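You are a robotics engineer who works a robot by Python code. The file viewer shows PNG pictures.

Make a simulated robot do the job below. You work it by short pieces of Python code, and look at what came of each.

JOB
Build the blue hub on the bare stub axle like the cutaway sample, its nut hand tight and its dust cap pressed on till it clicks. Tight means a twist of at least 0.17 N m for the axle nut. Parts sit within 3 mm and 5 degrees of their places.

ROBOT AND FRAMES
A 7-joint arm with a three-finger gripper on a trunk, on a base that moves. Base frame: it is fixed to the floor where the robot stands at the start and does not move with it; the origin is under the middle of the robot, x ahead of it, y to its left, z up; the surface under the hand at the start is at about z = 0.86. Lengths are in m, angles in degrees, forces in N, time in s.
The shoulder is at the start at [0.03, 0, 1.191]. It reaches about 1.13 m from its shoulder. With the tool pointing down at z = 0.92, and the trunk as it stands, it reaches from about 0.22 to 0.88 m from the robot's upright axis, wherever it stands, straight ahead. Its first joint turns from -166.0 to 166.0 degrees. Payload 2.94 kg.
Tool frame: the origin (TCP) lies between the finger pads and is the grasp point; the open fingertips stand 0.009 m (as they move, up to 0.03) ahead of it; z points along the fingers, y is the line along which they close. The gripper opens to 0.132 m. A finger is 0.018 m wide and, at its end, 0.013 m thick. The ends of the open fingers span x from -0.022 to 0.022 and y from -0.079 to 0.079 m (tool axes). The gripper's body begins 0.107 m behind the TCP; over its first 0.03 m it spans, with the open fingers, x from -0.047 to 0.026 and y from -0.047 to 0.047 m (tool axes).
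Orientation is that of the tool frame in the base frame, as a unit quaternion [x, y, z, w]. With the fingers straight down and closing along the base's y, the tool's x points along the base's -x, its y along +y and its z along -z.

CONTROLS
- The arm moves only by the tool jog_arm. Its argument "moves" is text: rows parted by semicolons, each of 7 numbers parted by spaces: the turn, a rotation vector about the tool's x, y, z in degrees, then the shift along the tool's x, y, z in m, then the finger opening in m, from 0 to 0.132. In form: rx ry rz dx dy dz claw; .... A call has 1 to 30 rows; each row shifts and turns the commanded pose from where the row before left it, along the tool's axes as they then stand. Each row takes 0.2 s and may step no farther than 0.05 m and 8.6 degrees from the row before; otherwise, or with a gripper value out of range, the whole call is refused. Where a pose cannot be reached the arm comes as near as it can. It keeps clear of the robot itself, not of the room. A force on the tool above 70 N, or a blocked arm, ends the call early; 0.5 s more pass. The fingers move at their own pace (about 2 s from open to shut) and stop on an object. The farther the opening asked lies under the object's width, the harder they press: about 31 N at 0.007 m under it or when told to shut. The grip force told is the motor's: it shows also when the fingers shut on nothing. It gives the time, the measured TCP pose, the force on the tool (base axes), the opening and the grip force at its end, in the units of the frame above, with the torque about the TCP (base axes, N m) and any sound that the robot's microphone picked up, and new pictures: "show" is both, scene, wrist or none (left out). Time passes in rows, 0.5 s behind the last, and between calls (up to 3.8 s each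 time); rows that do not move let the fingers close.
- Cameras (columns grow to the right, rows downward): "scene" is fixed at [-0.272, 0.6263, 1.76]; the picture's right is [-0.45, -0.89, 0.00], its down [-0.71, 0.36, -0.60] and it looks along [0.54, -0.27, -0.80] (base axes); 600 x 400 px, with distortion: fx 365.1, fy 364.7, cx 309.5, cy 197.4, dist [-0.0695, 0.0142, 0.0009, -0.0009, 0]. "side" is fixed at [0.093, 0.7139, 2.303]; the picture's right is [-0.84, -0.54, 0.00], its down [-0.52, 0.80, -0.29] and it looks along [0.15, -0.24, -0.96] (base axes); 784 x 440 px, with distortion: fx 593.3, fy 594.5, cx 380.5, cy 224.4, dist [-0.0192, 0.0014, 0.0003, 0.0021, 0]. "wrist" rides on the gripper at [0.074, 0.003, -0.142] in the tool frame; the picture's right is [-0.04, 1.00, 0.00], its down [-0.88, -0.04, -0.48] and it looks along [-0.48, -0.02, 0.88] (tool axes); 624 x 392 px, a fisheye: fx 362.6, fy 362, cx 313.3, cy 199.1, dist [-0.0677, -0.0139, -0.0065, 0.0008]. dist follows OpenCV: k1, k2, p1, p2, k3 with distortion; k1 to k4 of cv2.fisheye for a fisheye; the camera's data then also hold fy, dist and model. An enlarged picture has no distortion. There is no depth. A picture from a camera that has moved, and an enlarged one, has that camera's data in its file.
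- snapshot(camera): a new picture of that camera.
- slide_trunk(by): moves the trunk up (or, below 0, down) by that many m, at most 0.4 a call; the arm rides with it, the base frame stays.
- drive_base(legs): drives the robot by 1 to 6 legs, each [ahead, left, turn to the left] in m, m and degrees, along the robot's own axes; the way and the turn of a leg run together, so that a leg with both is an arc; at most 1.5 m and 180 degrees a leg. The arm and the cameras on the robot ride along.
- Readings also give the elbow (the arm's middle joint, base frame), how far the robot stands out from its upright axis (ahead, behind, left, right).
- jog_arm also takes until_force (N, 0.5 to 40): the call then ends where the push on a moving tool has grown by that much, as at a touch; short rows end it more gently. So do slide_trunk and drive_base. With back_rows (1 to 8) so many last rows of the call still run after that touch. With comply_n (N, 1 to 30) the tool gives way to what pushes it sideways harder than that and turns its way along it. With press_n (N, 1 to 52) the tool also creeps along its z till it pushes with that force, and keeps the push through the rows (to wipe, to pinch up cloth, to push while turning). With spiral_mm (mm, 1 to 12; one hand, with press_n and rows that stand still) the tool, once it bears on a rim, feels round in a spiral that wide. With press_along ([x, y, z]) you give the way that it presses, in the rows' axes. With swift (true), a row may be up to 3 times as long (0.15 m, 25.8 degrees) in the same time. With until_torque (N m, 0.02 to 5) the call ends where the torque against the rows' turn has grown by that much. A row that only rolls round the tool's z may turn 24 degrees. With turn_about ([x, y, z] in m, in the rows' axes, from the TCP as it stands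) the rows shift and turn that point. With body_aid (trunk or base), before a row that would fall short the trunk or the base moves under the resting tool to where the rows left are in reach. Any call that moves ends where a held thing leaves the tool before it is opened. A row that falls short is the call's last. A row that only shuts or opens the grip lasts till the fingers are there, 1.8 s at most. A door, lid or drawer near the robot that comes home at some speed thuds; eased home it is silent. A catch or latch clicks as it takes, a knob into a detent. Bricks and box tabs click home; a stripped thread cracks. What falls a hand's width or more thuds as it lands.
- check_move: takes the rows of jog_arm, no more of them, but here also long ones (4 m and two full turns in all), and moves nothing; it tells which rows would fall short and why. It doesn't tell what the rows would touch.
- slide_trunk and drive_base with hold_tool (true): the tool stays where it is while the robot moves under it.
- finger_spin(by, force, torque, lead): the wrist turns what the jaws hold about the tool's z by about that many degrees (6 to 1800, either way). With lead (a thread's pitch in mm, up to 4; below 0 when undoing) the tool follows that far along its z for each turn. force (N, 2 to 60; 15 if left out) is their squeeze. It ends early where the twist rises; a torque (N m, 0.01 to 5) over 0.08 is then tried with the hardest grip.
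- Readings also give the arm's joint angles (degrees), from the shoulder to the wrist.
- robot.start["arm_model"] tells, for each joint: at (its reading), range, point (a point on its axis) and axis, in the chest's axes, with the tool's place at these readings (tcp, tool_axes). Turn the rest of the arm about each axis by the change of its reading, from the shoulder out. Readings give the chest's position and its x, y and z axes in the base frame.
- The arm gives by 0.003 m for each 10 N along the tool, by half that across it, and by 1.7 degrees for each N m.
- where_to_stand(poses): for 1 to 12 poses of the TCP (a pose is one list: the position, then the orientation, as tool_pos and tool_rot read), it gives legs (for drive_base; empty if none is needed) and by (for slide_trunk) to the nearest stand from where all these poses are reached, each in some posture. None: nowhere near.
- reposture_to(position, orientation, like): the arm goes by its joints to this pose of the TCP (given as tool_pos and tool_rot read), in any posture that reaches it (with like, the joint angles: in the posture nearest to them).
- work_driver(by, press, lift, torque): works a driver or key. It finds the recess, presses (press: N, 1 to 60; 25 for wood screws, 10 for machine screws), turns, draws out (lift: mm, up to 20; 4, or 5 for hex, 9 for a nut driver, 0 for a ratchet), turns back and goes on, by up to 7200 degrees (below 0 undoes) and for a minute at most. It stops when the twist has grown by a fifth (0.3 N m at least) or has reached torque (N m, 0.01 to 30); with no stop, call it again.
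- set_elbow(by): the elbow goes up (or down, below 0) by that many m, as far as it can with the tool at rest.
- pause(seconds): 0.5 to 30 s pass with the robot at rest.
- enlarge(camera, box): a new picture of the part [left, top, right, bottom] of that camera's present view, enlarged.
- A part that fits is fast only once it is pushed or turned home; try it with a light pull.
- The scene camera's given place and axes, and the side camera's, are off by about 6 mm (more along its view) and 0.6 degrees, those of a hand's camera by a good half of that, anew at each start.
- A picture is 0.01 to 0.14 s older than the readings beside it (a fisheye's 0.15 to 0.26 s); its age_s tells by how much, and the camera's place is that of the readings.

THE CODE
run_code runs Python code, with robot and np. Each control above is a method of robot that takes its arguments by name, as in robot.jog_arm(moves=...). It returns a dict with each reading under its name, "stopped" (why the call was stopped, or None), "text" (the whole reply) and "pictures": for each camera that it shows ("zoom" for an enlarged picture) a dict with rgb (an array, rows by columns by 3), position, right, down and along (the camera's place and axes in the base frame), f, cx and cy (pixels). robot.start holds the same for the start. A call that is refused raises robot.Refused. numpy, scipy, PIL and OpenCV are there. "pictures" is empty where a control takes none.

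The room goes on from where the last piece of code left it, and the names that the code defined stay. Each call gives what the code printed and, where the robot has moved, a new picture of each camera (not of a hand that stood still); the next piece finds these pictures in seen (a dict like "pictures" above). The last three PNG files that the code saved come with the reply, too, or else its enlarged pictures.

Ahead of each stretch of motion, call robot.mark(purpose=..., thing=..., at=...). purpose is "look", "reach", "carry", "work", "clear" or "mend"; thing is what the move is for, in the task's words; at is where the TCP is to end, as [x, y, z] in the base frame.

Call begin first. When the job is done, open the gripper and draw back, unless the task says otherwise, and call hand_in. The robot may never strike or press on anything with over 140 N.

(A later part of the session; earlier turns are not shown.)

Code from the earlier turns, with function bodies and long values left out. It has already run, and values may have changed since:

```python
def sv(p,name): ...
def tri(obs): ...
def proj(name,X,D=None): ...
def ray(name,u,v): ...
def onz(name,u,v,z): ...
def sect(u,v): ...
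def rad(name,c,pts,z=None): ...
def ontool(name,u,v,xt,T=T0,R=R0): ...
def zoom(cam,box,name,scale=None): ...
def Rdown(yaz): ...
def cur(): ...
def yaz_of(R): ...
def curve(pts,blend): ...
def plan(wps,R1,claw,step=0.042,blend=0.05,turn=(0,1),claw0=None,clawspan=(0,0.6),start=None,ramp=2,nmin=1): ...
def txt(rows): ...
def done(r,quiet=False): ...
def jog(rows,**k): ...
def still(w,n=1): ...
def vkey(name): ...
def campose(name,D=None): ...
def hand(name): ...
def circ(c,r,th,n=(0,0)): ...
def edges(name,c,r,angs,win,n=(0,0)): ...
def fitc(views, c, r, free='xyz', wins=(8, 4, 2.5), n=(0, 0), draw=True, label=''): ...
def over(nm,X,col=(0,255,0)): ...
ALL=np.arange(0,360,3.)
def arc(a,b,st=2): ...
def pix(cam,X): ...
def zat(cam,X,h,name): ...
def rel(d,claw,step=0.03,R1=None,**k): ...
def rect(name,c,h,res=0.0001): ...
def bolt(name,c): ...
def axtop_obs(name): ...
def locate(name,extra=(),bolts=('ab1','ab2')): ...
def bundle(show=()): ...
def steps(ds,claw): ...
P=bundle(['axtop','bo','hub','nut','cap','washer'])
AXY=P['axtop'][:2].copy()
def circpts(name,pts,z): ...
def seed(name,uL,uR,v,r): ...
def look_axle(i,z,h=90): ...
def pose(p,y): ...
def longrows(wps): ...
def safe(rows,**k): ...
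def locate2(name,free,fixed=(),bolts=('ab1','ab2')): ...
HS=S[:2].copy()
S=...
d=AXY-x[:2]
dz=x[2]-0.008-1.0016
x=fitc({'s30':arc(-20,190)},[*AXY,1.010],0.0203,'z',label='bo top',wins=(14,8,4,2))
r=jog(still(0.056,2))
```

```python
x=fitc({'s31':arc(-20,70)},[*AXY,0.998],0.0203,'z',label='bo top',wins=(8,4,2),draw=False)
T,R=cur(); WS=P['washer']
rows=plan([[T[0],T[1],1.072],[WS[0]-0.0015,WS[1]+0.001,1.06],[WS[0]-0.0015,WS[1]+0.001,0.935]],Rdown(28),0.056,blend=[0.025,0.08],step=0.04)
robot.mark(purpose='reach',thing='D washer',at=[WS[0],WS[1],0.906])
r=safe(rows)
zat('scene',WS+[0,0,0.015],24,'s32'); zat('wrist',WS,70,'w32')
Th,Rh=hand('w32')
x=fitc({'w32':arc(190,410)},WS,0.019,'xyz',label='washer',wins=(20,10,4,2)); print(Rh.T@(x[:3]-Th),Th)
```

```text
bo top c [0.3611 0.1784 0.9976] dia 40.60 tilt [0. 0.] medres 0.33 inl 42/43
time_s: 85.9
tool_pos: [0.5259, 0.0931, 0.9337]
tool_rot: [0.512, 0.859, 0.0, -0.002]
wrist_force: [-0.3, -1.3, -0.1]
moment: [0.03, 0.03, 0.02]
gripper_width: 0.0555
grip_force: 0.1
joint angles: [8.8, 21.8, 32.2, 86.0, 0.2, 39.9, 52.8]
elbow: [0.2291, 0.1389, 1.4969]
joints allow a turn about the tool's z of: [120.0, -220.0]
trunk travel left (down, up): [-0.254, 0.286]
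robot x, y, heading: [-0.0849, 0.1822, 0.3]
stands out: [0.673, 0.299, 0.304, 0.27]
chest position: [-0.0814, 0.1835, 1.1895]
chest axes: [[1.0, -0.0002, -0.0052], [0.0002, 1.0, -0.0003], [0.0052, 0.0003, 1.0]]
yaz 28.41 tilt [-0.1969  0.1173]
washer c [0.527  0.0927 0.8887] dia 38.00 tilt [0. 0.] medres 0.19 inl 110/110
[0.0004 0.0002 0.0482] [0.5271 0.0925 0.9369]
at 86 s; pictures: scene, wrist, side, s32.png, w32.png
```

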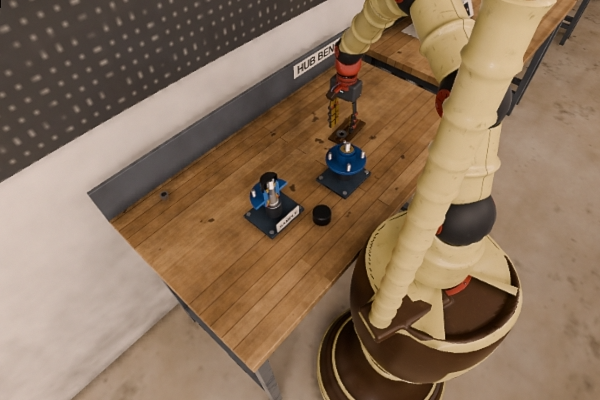

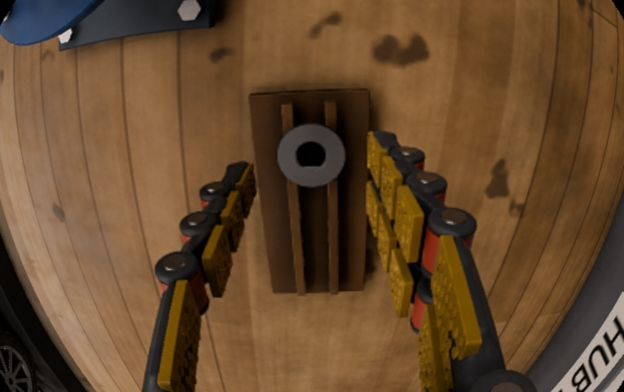

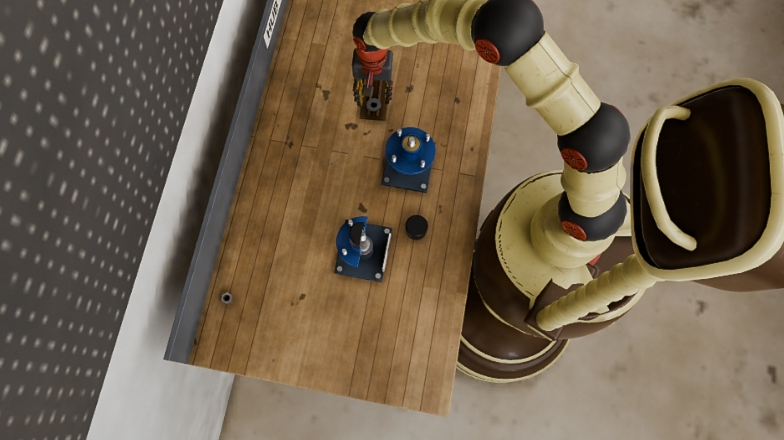

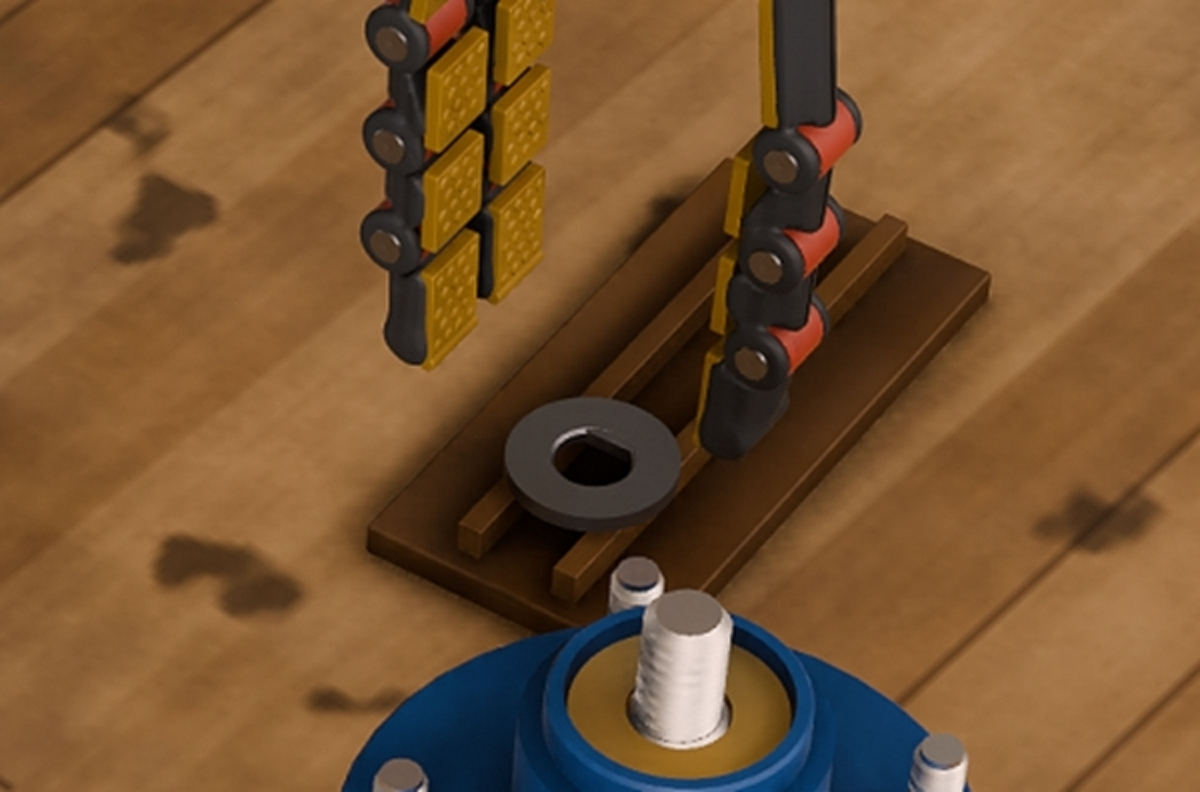

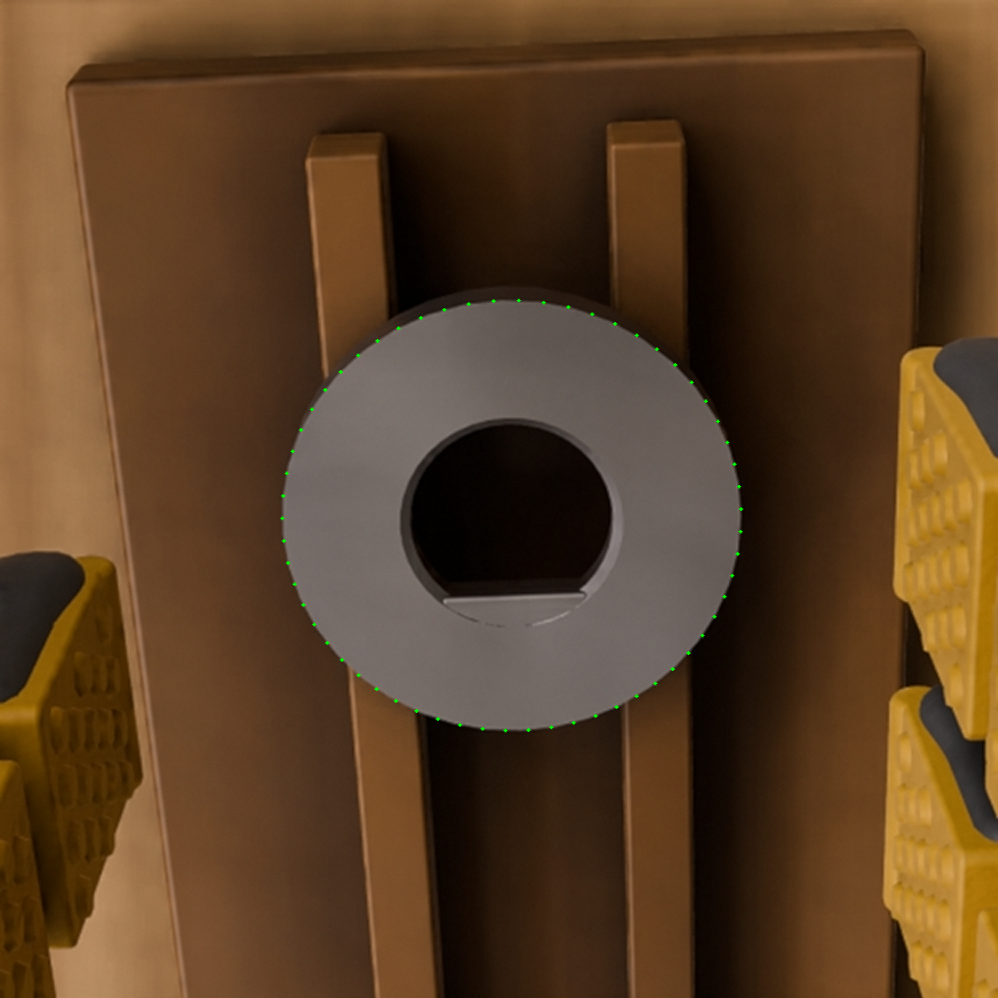

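```python
T,R=cur()
r=safe(plan([T+R@[0.0003,-0.0002,0.0302]],R,0.056,step=0.016)+still(0.031,2))
zat('wrist',WS,70,'w33'); zat('scene',WS+[0,0,.005],20,'s33')
Th,Rh=hand('w33')
x=fitc({'w33':arc(190,410)},Th+Rh@[0,0.0004,0.0178],0.019,'xyz',label='washer',wins=(16,8,4,2),draw=False)
x=fitc({'w33':ALL},x[:3],0.019,'xyzab',label='washer',wins=(4,2)); h0=Rh.T@(x[:3]-Th); print(h0,Th)
```

```text
time_s: 88.4
tool_pos: [0.5259, 0.0937, 0.9039]
tool_rot: [0.514, 0.858, 0.004, -0.003]
wrist_force: [0.5, -0.1, -0.3]
mean force: [-0.16, 0.06, -0.01]
moment: [0.02, -0.02, -0.01]
gripper_width: 0.0372
grip_force: 24.3
joint angles: [9.0, 24.1, 33.4, 85.2, 1.0, 37.2, 52.0]
elbow: [0.2409, 0.132, 1.4774]
joints allow a turn about the tool's z of: [120.0, -220.0]
trunk travel left (down, up): [-0.254, 0.286]
robot x, y, heading: [-0.0849, 0.1822, 0.3]
stands out: [0.673, 0.299, 0.304, 0.27]
chest position: [-0.0813, 0.1834, 1.1895]
chest axes: [[1.0, -0.0001, -0.0052], [0.0001, 1.0, -0.0002], [0.0052, 0.0002, 1.0]]
yaz 28.15 tilt [-0.0593  0.5698]
washer c [0.5267 0.0941 0.8892] dia 38.00 tilt [0. 0.] medres 0.19 inl 94/101
washer c [0.5268 0.094  0.8892] dia 38.00 tilt [ 0.03 -0.53] medres 0.15 inl 107/112
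[0.0003 0.0004 0.0173] [0.5266 0.0935 0.9065]
at 88 s; pictures: scene, wrist, side, s33.png, w33.png
```

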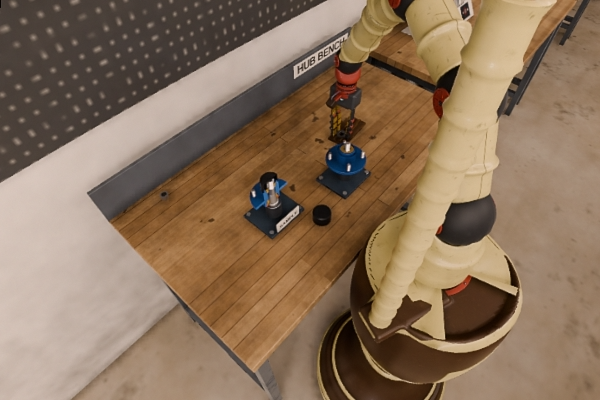

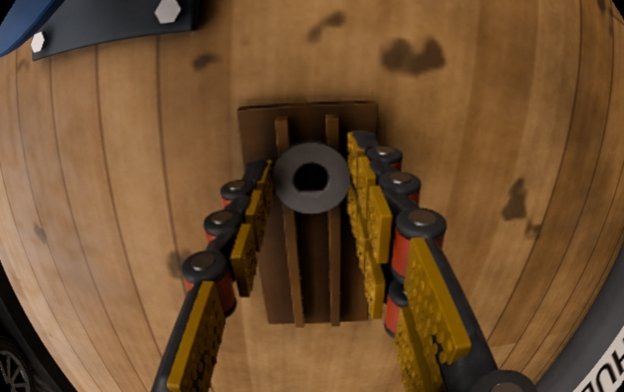

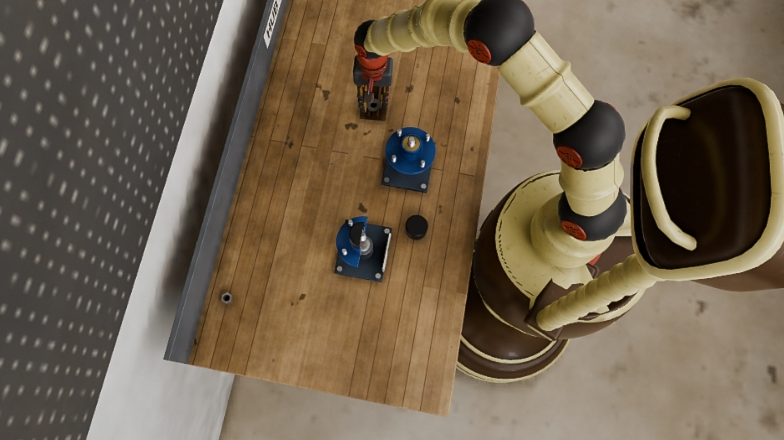

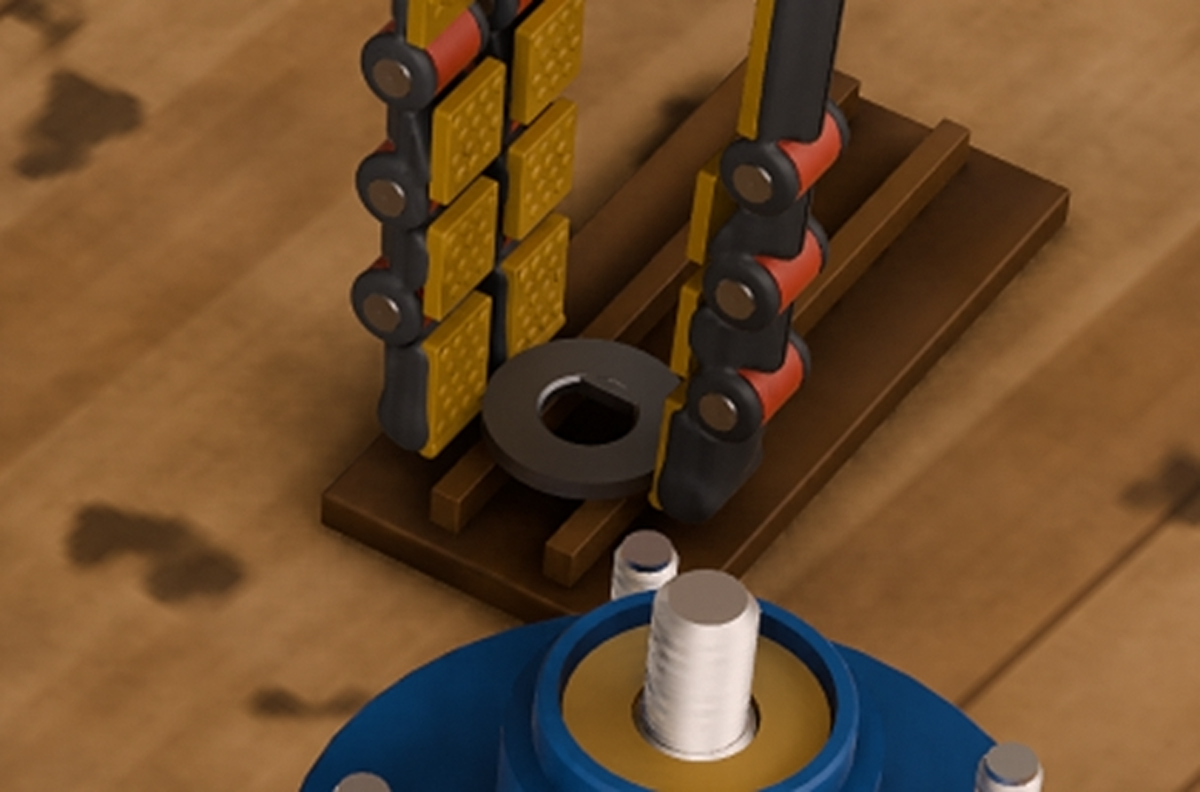

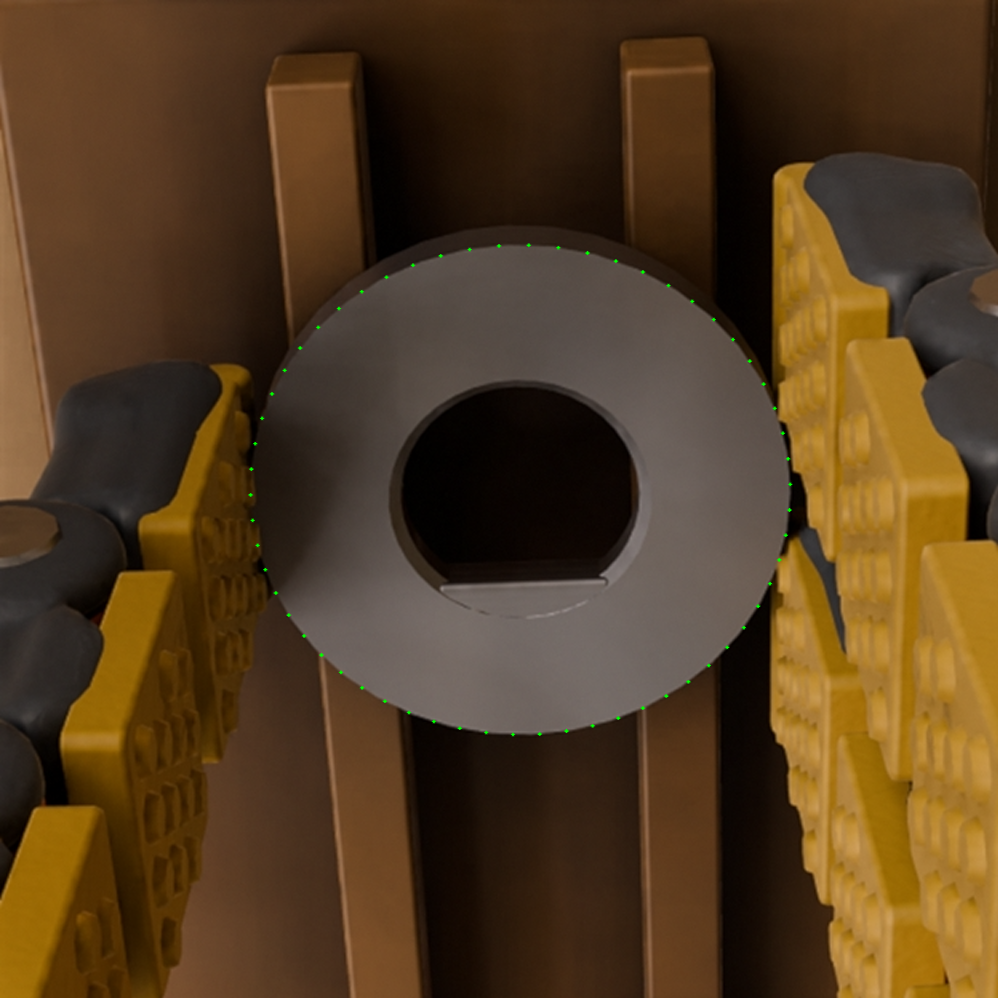

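```python
def dirof(name,a,b,z):
    v=onz(name,*b,z)-onz(name,*a,z); return np.degrees(np.arctan2(v[1],v[0]))
wf=dirof('w33',(446,584),(603,578.5),x[2])-yaz_of(Rh); print('flat in hand',wf,'axle flat',dirof('w31',(458,676),(556,672),1.0195),dirof('w30',(441,621),(543,618),1.0195))
T,R=cur(); tg=AXY-[0.0003,0.0]
robot.mark(purpose='carry',thing='D washer',at=[*AXY,1.025])
rows=plan([[T[0],T[1],1.068],[*tg,1.068],[*tg,1.051]],Rdown(22.3-wf),0.031,blend=[0.085,0.04],step=0.036,ramp=3)
r=safe(rows)
if not r['stopped']:
    zoom('wrist',[205,0,425,220],'w34b'); zat('scene',[*AXY,1.02],28,'s34'); zat('wrist',[*AXY,1.03],90,'w34')
    Th,Rh=hand('w34')
    x=fitc({'w34':ALL},Th+Rh@h0,0.019,'xyzab',label='washer',wins=(8,4,2)); print(Rh.T@(x[:3]-Th),Th)
```

```text
flat in hand -0.4434929938442487 axle flat 23.792708266717835 22.91257209203642
time_s: 91.5
tool_pos: [0.3606, 0.179, 1.0521]
tool_rot: [0.553, 0.833, -0.001, 0.0]
wrist_force: [-0.1, 0.5, -1.2]
moment: [0.0, -0.02, 0.0]
gripper_width: 0.0372
grip_force: 25.0
joint angles: [0.4, -7.9, 33.0, 112.0, -0.2, 42.5, 66.9]
elbow: [0.0444, 0.1811, 1.5988]
joints allow a turn about the tool's z of: [100.0, -240.0]
trunk travel left (down, up): [-0.254, 0.286]
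robot x, y, heading: [-0.0849, 0.1822, 0.3]
stands out: [0.5, 0.299, 0.305, 0.27]
chest position: [-0.0835, 0.1833, 1.1891]
chest axes: [[1.0, -0.0001, -0.0033], [0.0001, 1.0, -0.0009], [0.0033, 0.0009, 1.0]]
yaz 22.84 tilt [-0.0634 -0.0955]
washer c [0.3608 0.1786 1.0369] dia 38.00 tilt [-1.45  3.61] medres 0.39 inl 105/112
[0.0016 0.0004 0.0164] [0.361  0.1772 1.0533]
at 91 s; pictures: scene, wrist, side, w34b.png, s34.png, w34.png
```

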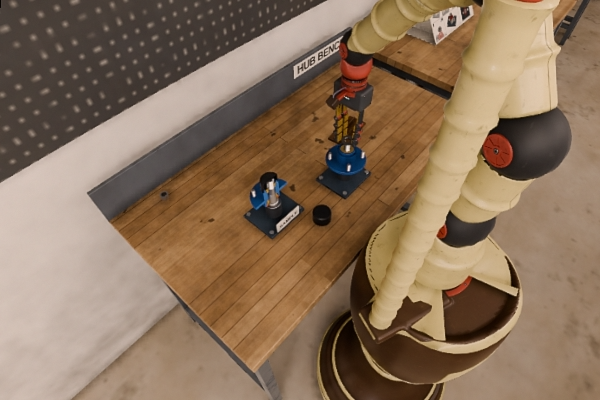

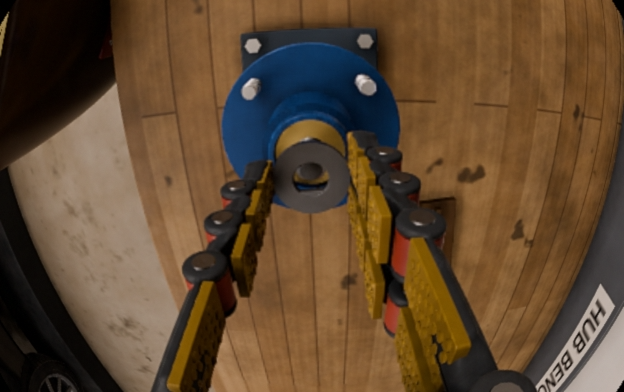

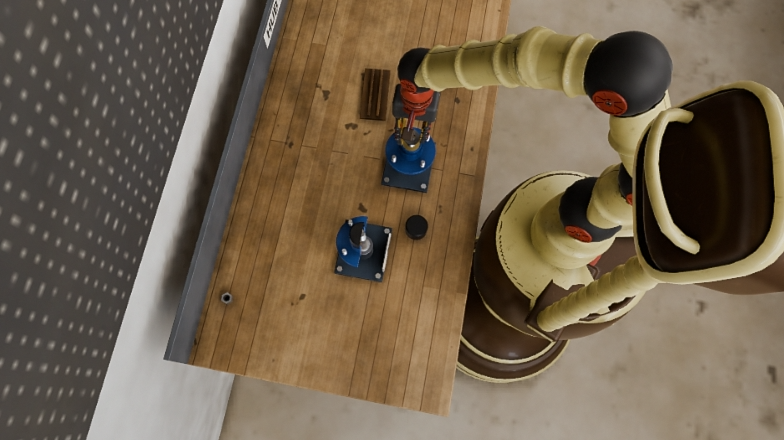

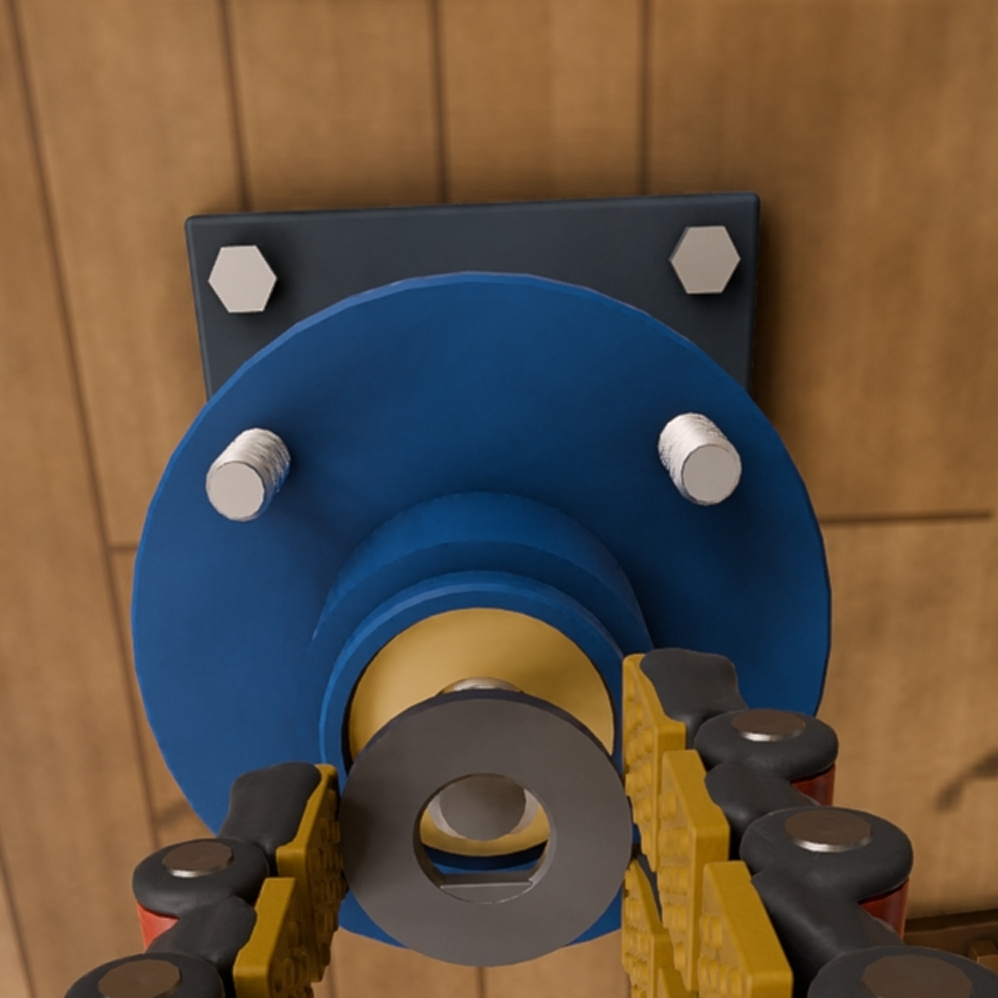

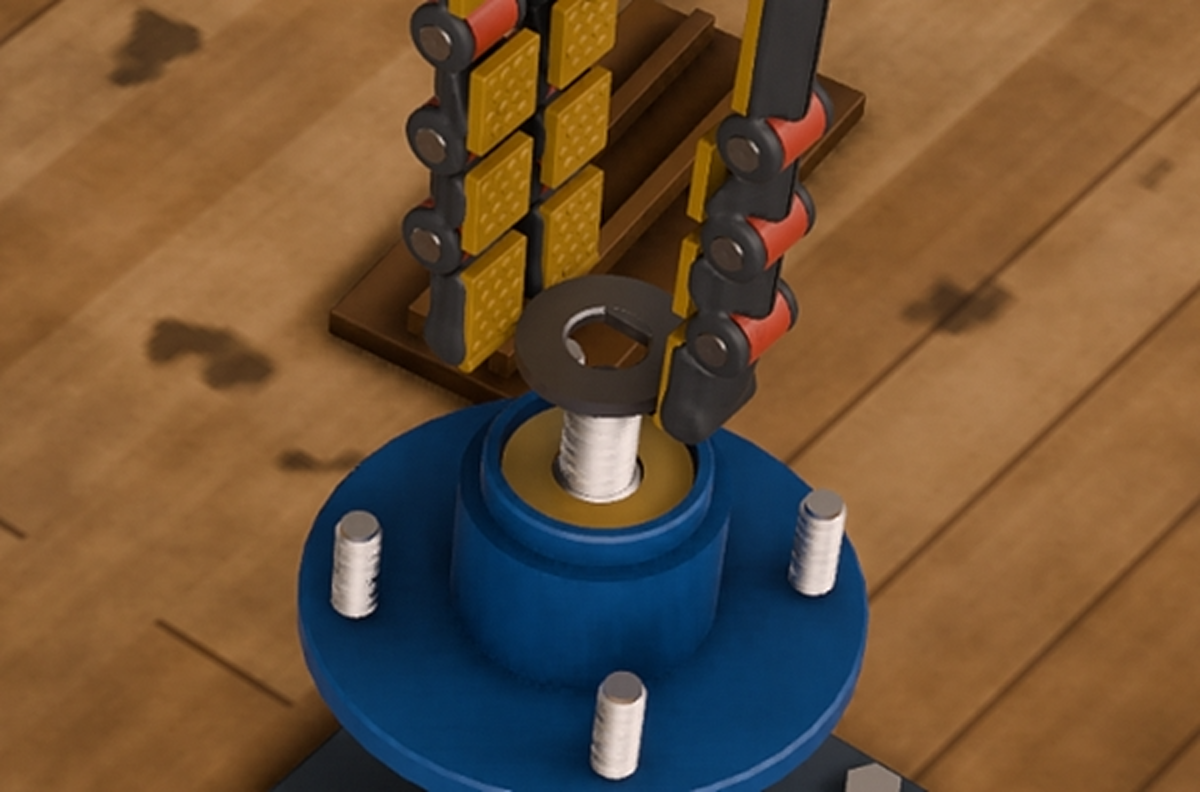

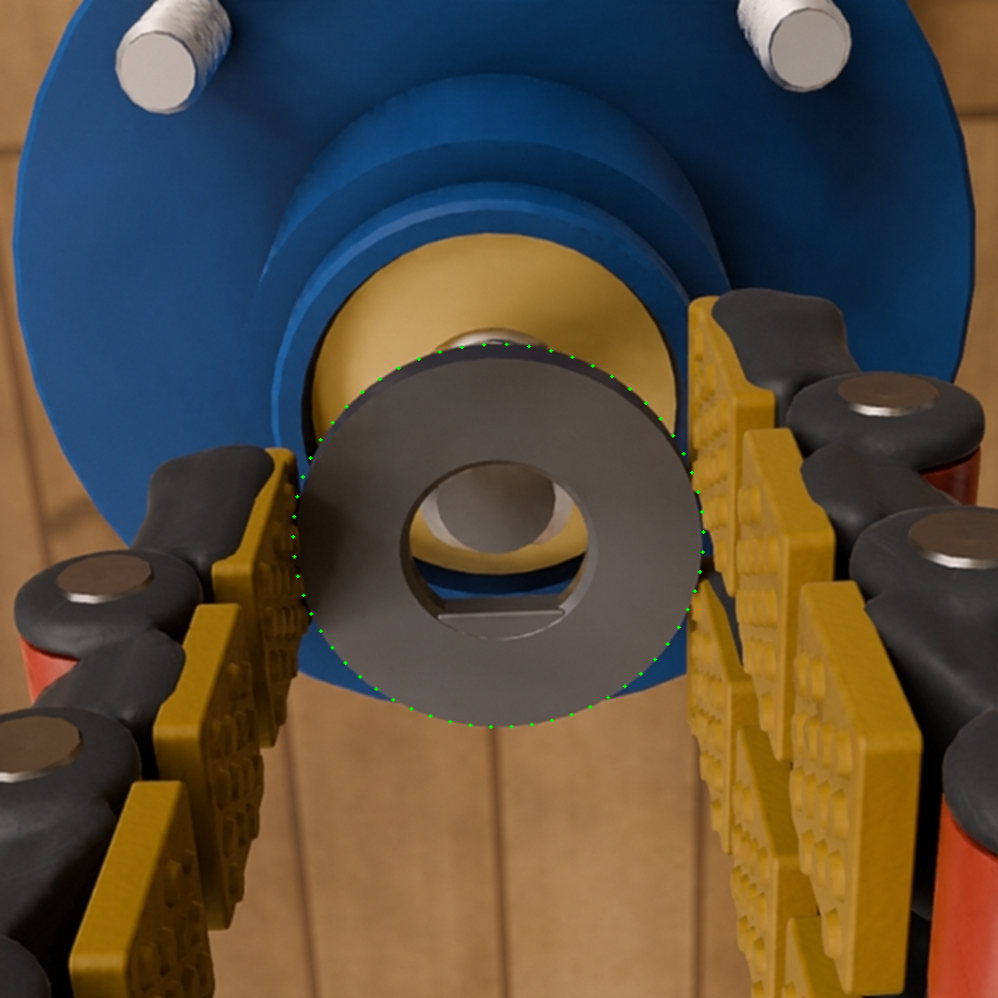

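```python
S=locate2('w34b',[[('s34',427,242),('w34',888,393)],[('s34',713,349),('w34',104,576)]],[('w34',P['axtop'],np.array([495.5,498])),('w34b',HS[0],np.array([710,474])),('w34b',HS[1],np.array([236,491]))])
Th,Rh=hand('w34'); print(Th+Rh@h0)
x=fitc({'w34':arc(190,410)},Th+Rh@h0,0.019,'xyz',label='washer',wins=(4,2),draw=False)
xh=fitc({'w34':ALL},x[:3],0.00915,'xyr',label='hole',wins=(3,2),draw=False)
xa=fitc({'w34':arc(190,390)},P['axtop'],0.00596,'xy',label='axtop',wins=(4,2),draw=False)
print('flat',dirof('w34',(442,614),(561,609),x[2]))
d=xa[:2]-x[:2]; print(d); assert np.linalg.norm(d)<0.003
dz=x[2]-0.004-1.0235
r=jog(steps([[*(d/2),-dz/3]]*2+[[0,0,-dz/3]],0.031))
zoom('wrist',[205,0,425,220],'w35b'); zat('scene',[*AXY,1.02],28,'s35'); zat('wrist',[*AXY,1.025],60,'w35')
```

```text
view [ 0.3031 -1.4022 -0.705 ] [0.0288 0.0573 0.0215] [ 0.3  0.5 -0.   0.3  0.   0.2 -0.3 -0.9  0.4 -0.7 -0.1  0.  -0.   0.  -0.6  0.4 -0.1  0.2]
[0.3611 0.1792 1.0359]
washer c [0.3611 0.1792 1.036 ] dia 38.00 tilt [0. 0.] medres 0.23 inl 90/103
hole c [0.3611 0.1792 1.036 ] dia 18.50 tilt [0. 0.] medres 0.11 inl 105/118
axtop c [0.3611 0.1783 1.0221] dia 11.92 tilt [0. 0.] medres 0.23 inl 91/96
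flat 22.94619223038115
[ 0.     -0.0009]
time_s: 92.4
tool_pos: [0.3594, 0.1797, 1.043]
tool_rot: [0.553, 0.833, -0.001, 0.0]
wrist_force: [0.1, -0.1, 0.5]
moment: [0.0, 0.01, -0.01]
gripper_width: 0.0372
grip_force: 24.4
joint angles: [0.4, -7.3, 33.6, 112.0, -0.2, 41.4, 67.0]
elbow: [0.0502, 0.1797, 1.5949]
joints allow a turn about the tool's z of: [100.0, -240.0]
trunk travel left (down, up): [-0.254, 0.286]
robot x, y, heading: [-0.0849, 0.1822, 0.3]
stands out: [0.5, 0.299, 0.305, 0.27]
chest position: [-0.0838, 0.1834, 1.1891]
chest axes: [[1.0, -0.0001, -0.0031], [0.0001, 1.0, -0.001], [0.0031, 0.001, 1.0]]
yaz 22.84 tilt [-0.0634 -0.0955]
at 92 s; pictures: scene, wrist, side, w35b.png, s35.png, w35.png
```

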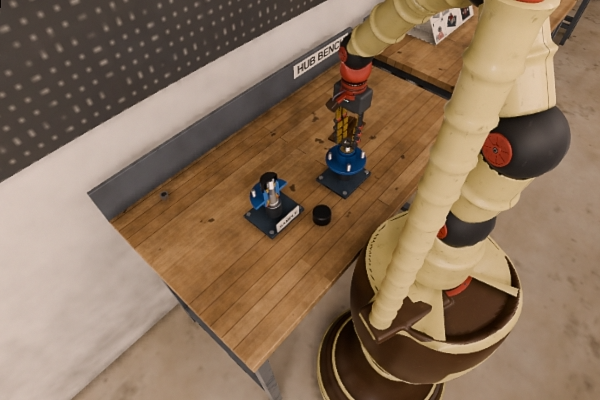

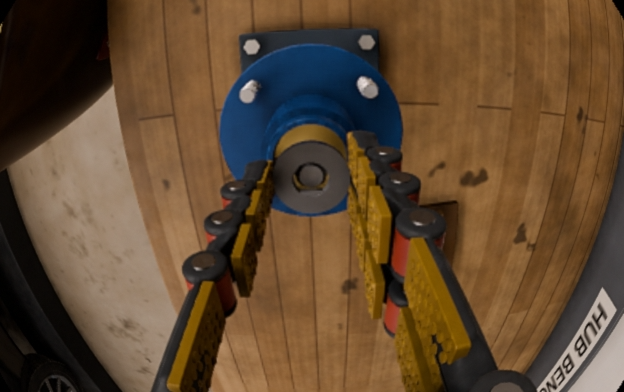

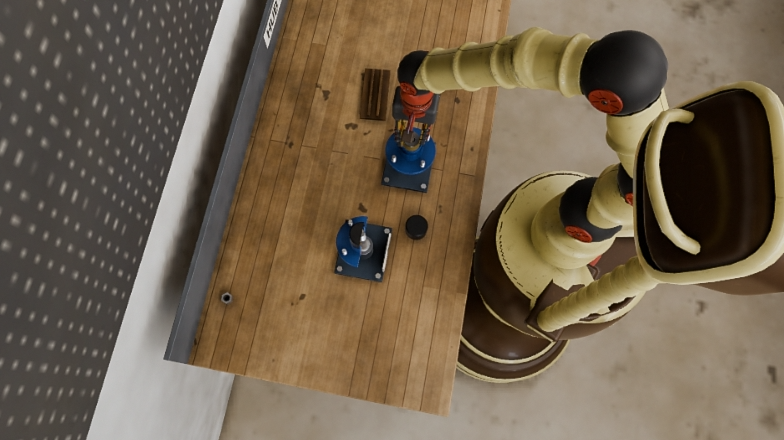

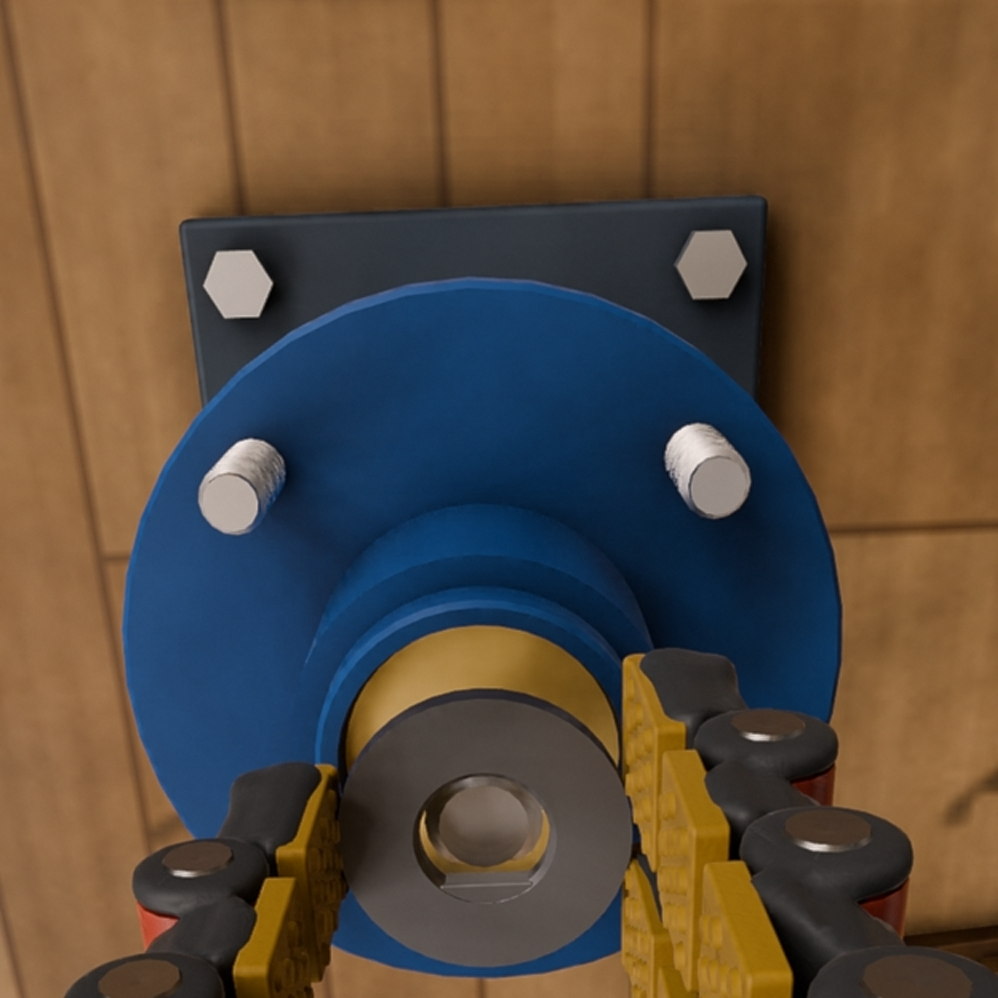

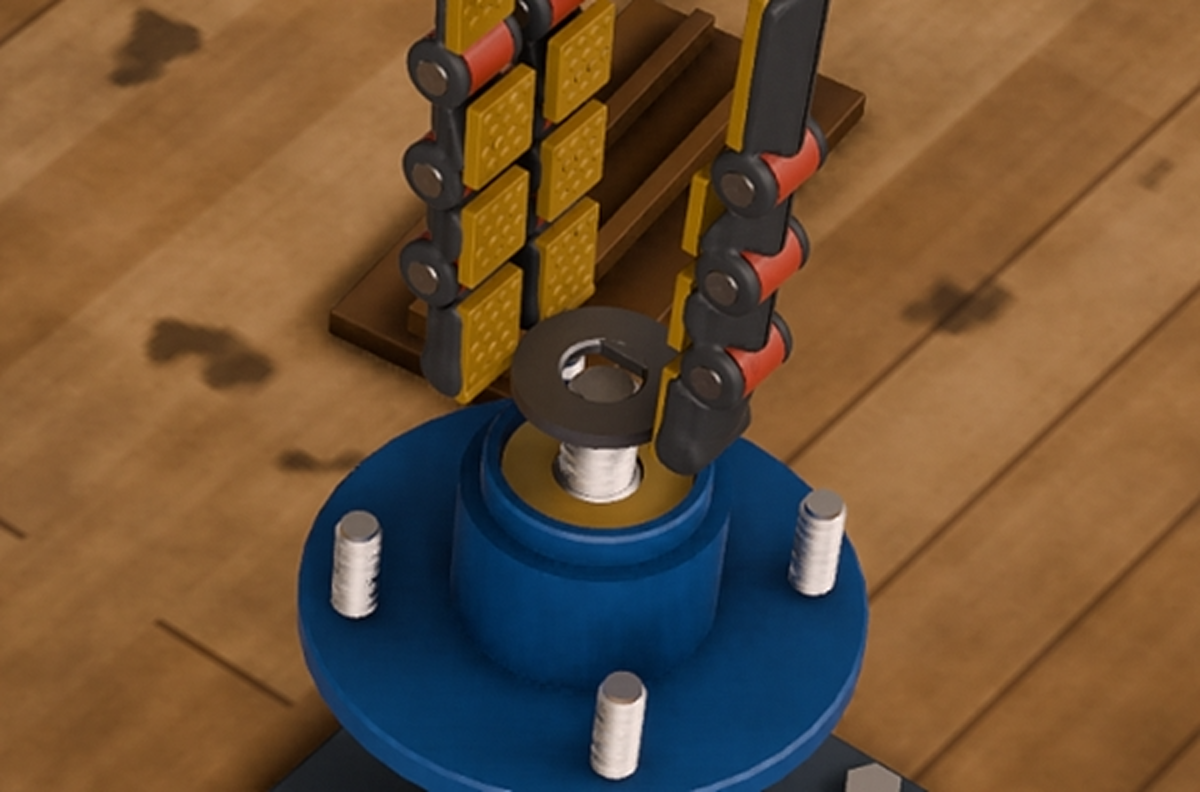

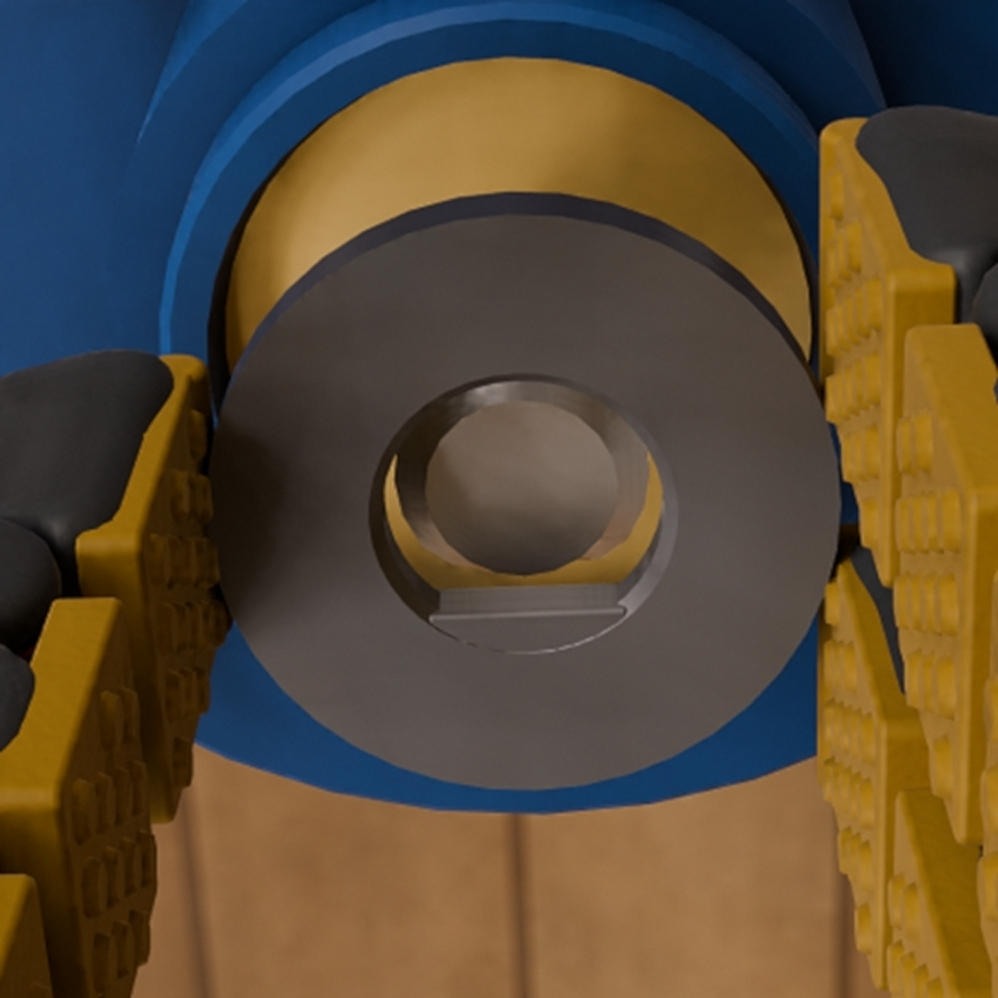

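```python
S=locate2('w35b',[[('s35',426,276),('w35b',768,724)],[('s35',706,381),('w35b',197,856)]],[('w35',P['axtop'],np.array([522,489.5])),('w35b',HS[0],np.array([719,485])),('w35b',HS[1],np.array([229,503]))])
Th,Rh=hand('w35'); c=Th+Rh@h0; print(c)
d=AXY-c[:2]; print(d); assert np.linalg.norm(d)<0.0015
dz=Th[2]-0.024-1.0016-0.0005; print(dz)
r=jog(steps([[*d,-0.0015],[0,0,-0.002],[0,0,-0.0025]]+[[0,0,-(dz-0.006)/4]]*4,0.031),until_force=4)
zat('scene',[*AXY,1.02],28,'s36'); zat('wrist',[*AXY,1.01],75,'w36')
```

```text
view [-1.108   0.1301 -0.0165] [ 0.0368 -0.0144  0.0912] [ 1.  -0.3 -0.8 -0.1 -0.3 -0.2  0.4  0.7 -0.1  0.5 -0.6  0.  -0.2  0.2  1.  -0.7  0.2 -0.5]
[0.3609 0.1792 1.0276]
[ 0.0002 -0.0007]
0.018866521907176803
time_s: 94.2
tool_pos: [0.3616, 0.1775, 1.025]
tool_rot: [0.553, 0.833, -0.002, 0.0]
wrist_force: [-1.2, -0.3, -0.4]
moment: [-0.01, 0.01, -0.02]
gripper_width: 0.0372
grip_force: 24.0
joint angles: [0.5, -6.0, 34.9, 111.9, -0.3, 39.0, 66.9]
elbow: [0.0617, 0.1831, 1.5903]
joints allow a turn about the tool's z of: [100.0, -240.0]
trunk travel left (down, up): [-0.254, 0.286]
robot x, y, heading: [-0.0849, 0.1822, 0.3]
stands out: [0.501, 0.299, 0.305, 0.27]
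chest position: [-0.0839, 0.1833, 1.1891]
chest axes: [[1.0, -0.0002, -0.003], [0.0002, 1.0, -0.0009], [0.003, 0.0009, 1.0]]
yaz 22.84 tilt [-0.1268 -0.191 ]
at 94 s; pictures: scene, wrist, side, s36.png, w36.png
```

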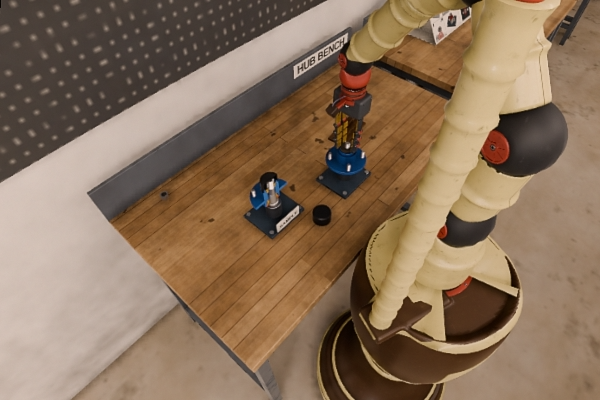

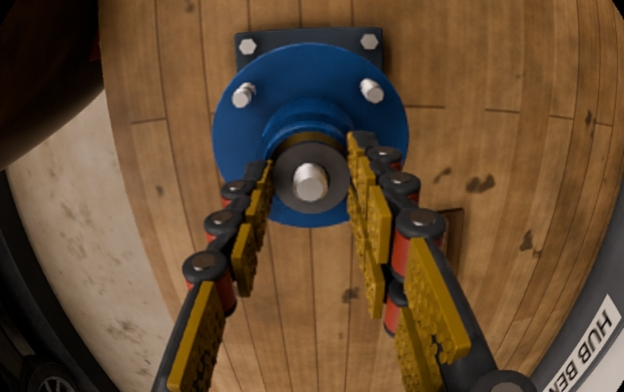

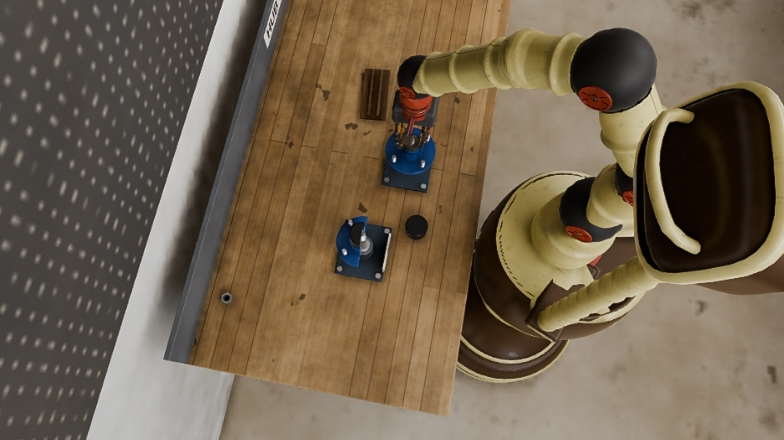

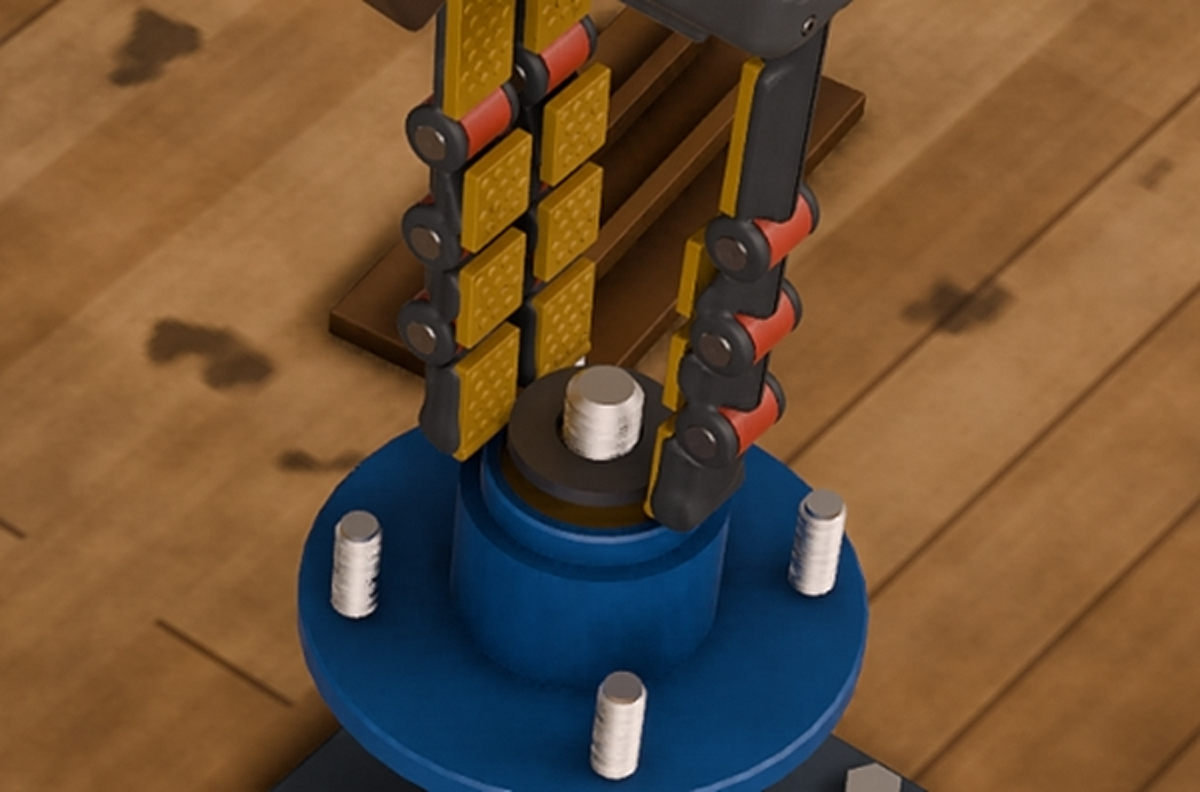

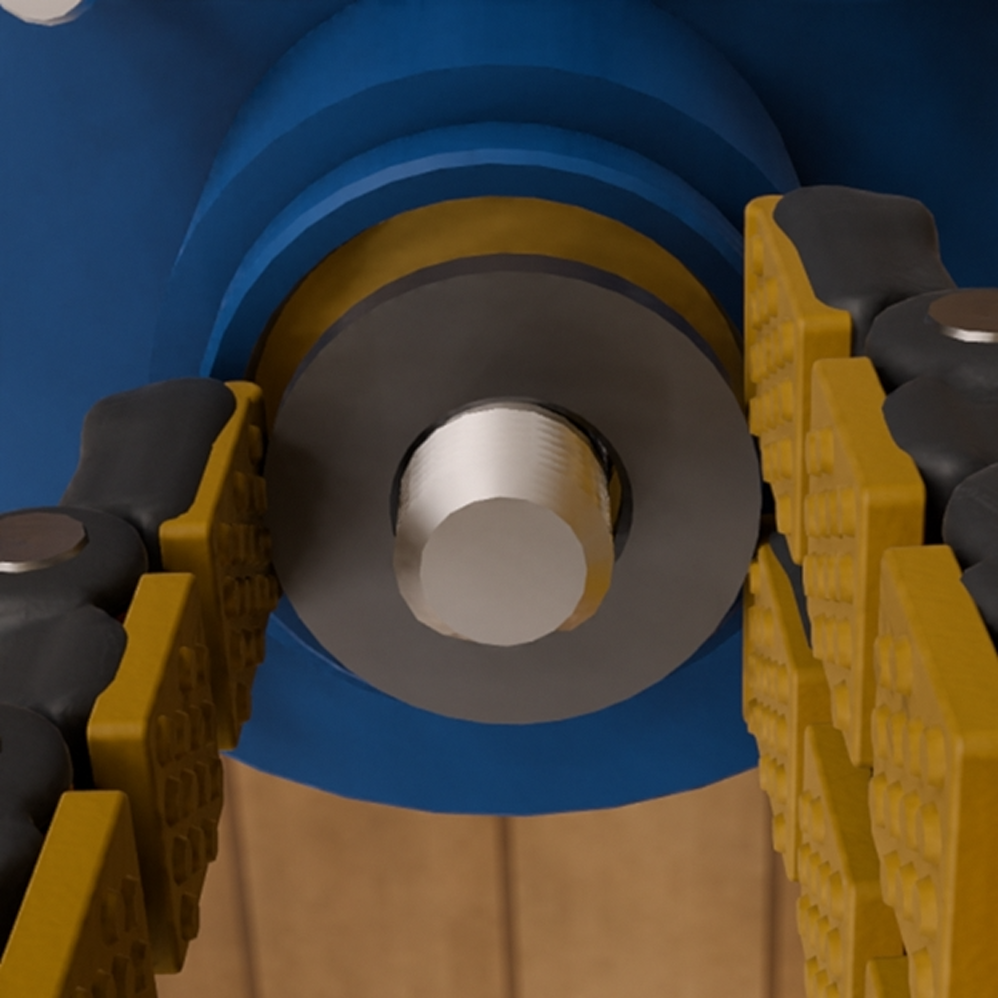

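```python
T,R=cur()
robot.mark(purpose='clear',thing='D washer',at=T.tolist())
r=done(robot.jog_arm(moves=txt(still(0.046,2))),quiet=True); print(r['gripper_width'])
zat('scene',[*AXY,1.01],24,'s37')
x=fitc({'s37':arc(-10,80)},[*AXY,1.0015],0.019,'z',label='washer top',wins=(8,4,2),draw=False)
zoom('scene',[70,130,200,240],'s_back'); zoom('side',[120,250,270,380],'d_back')
```

```text
0.0461
washer top c [0.3611 0.1784 1.0022] dia 38.00 tilt [0. 0.] medres 0.11 inl 42/42
at 95 s; pictures: scene, wrist, side, s37.png, s_back.png, d_back.png
```

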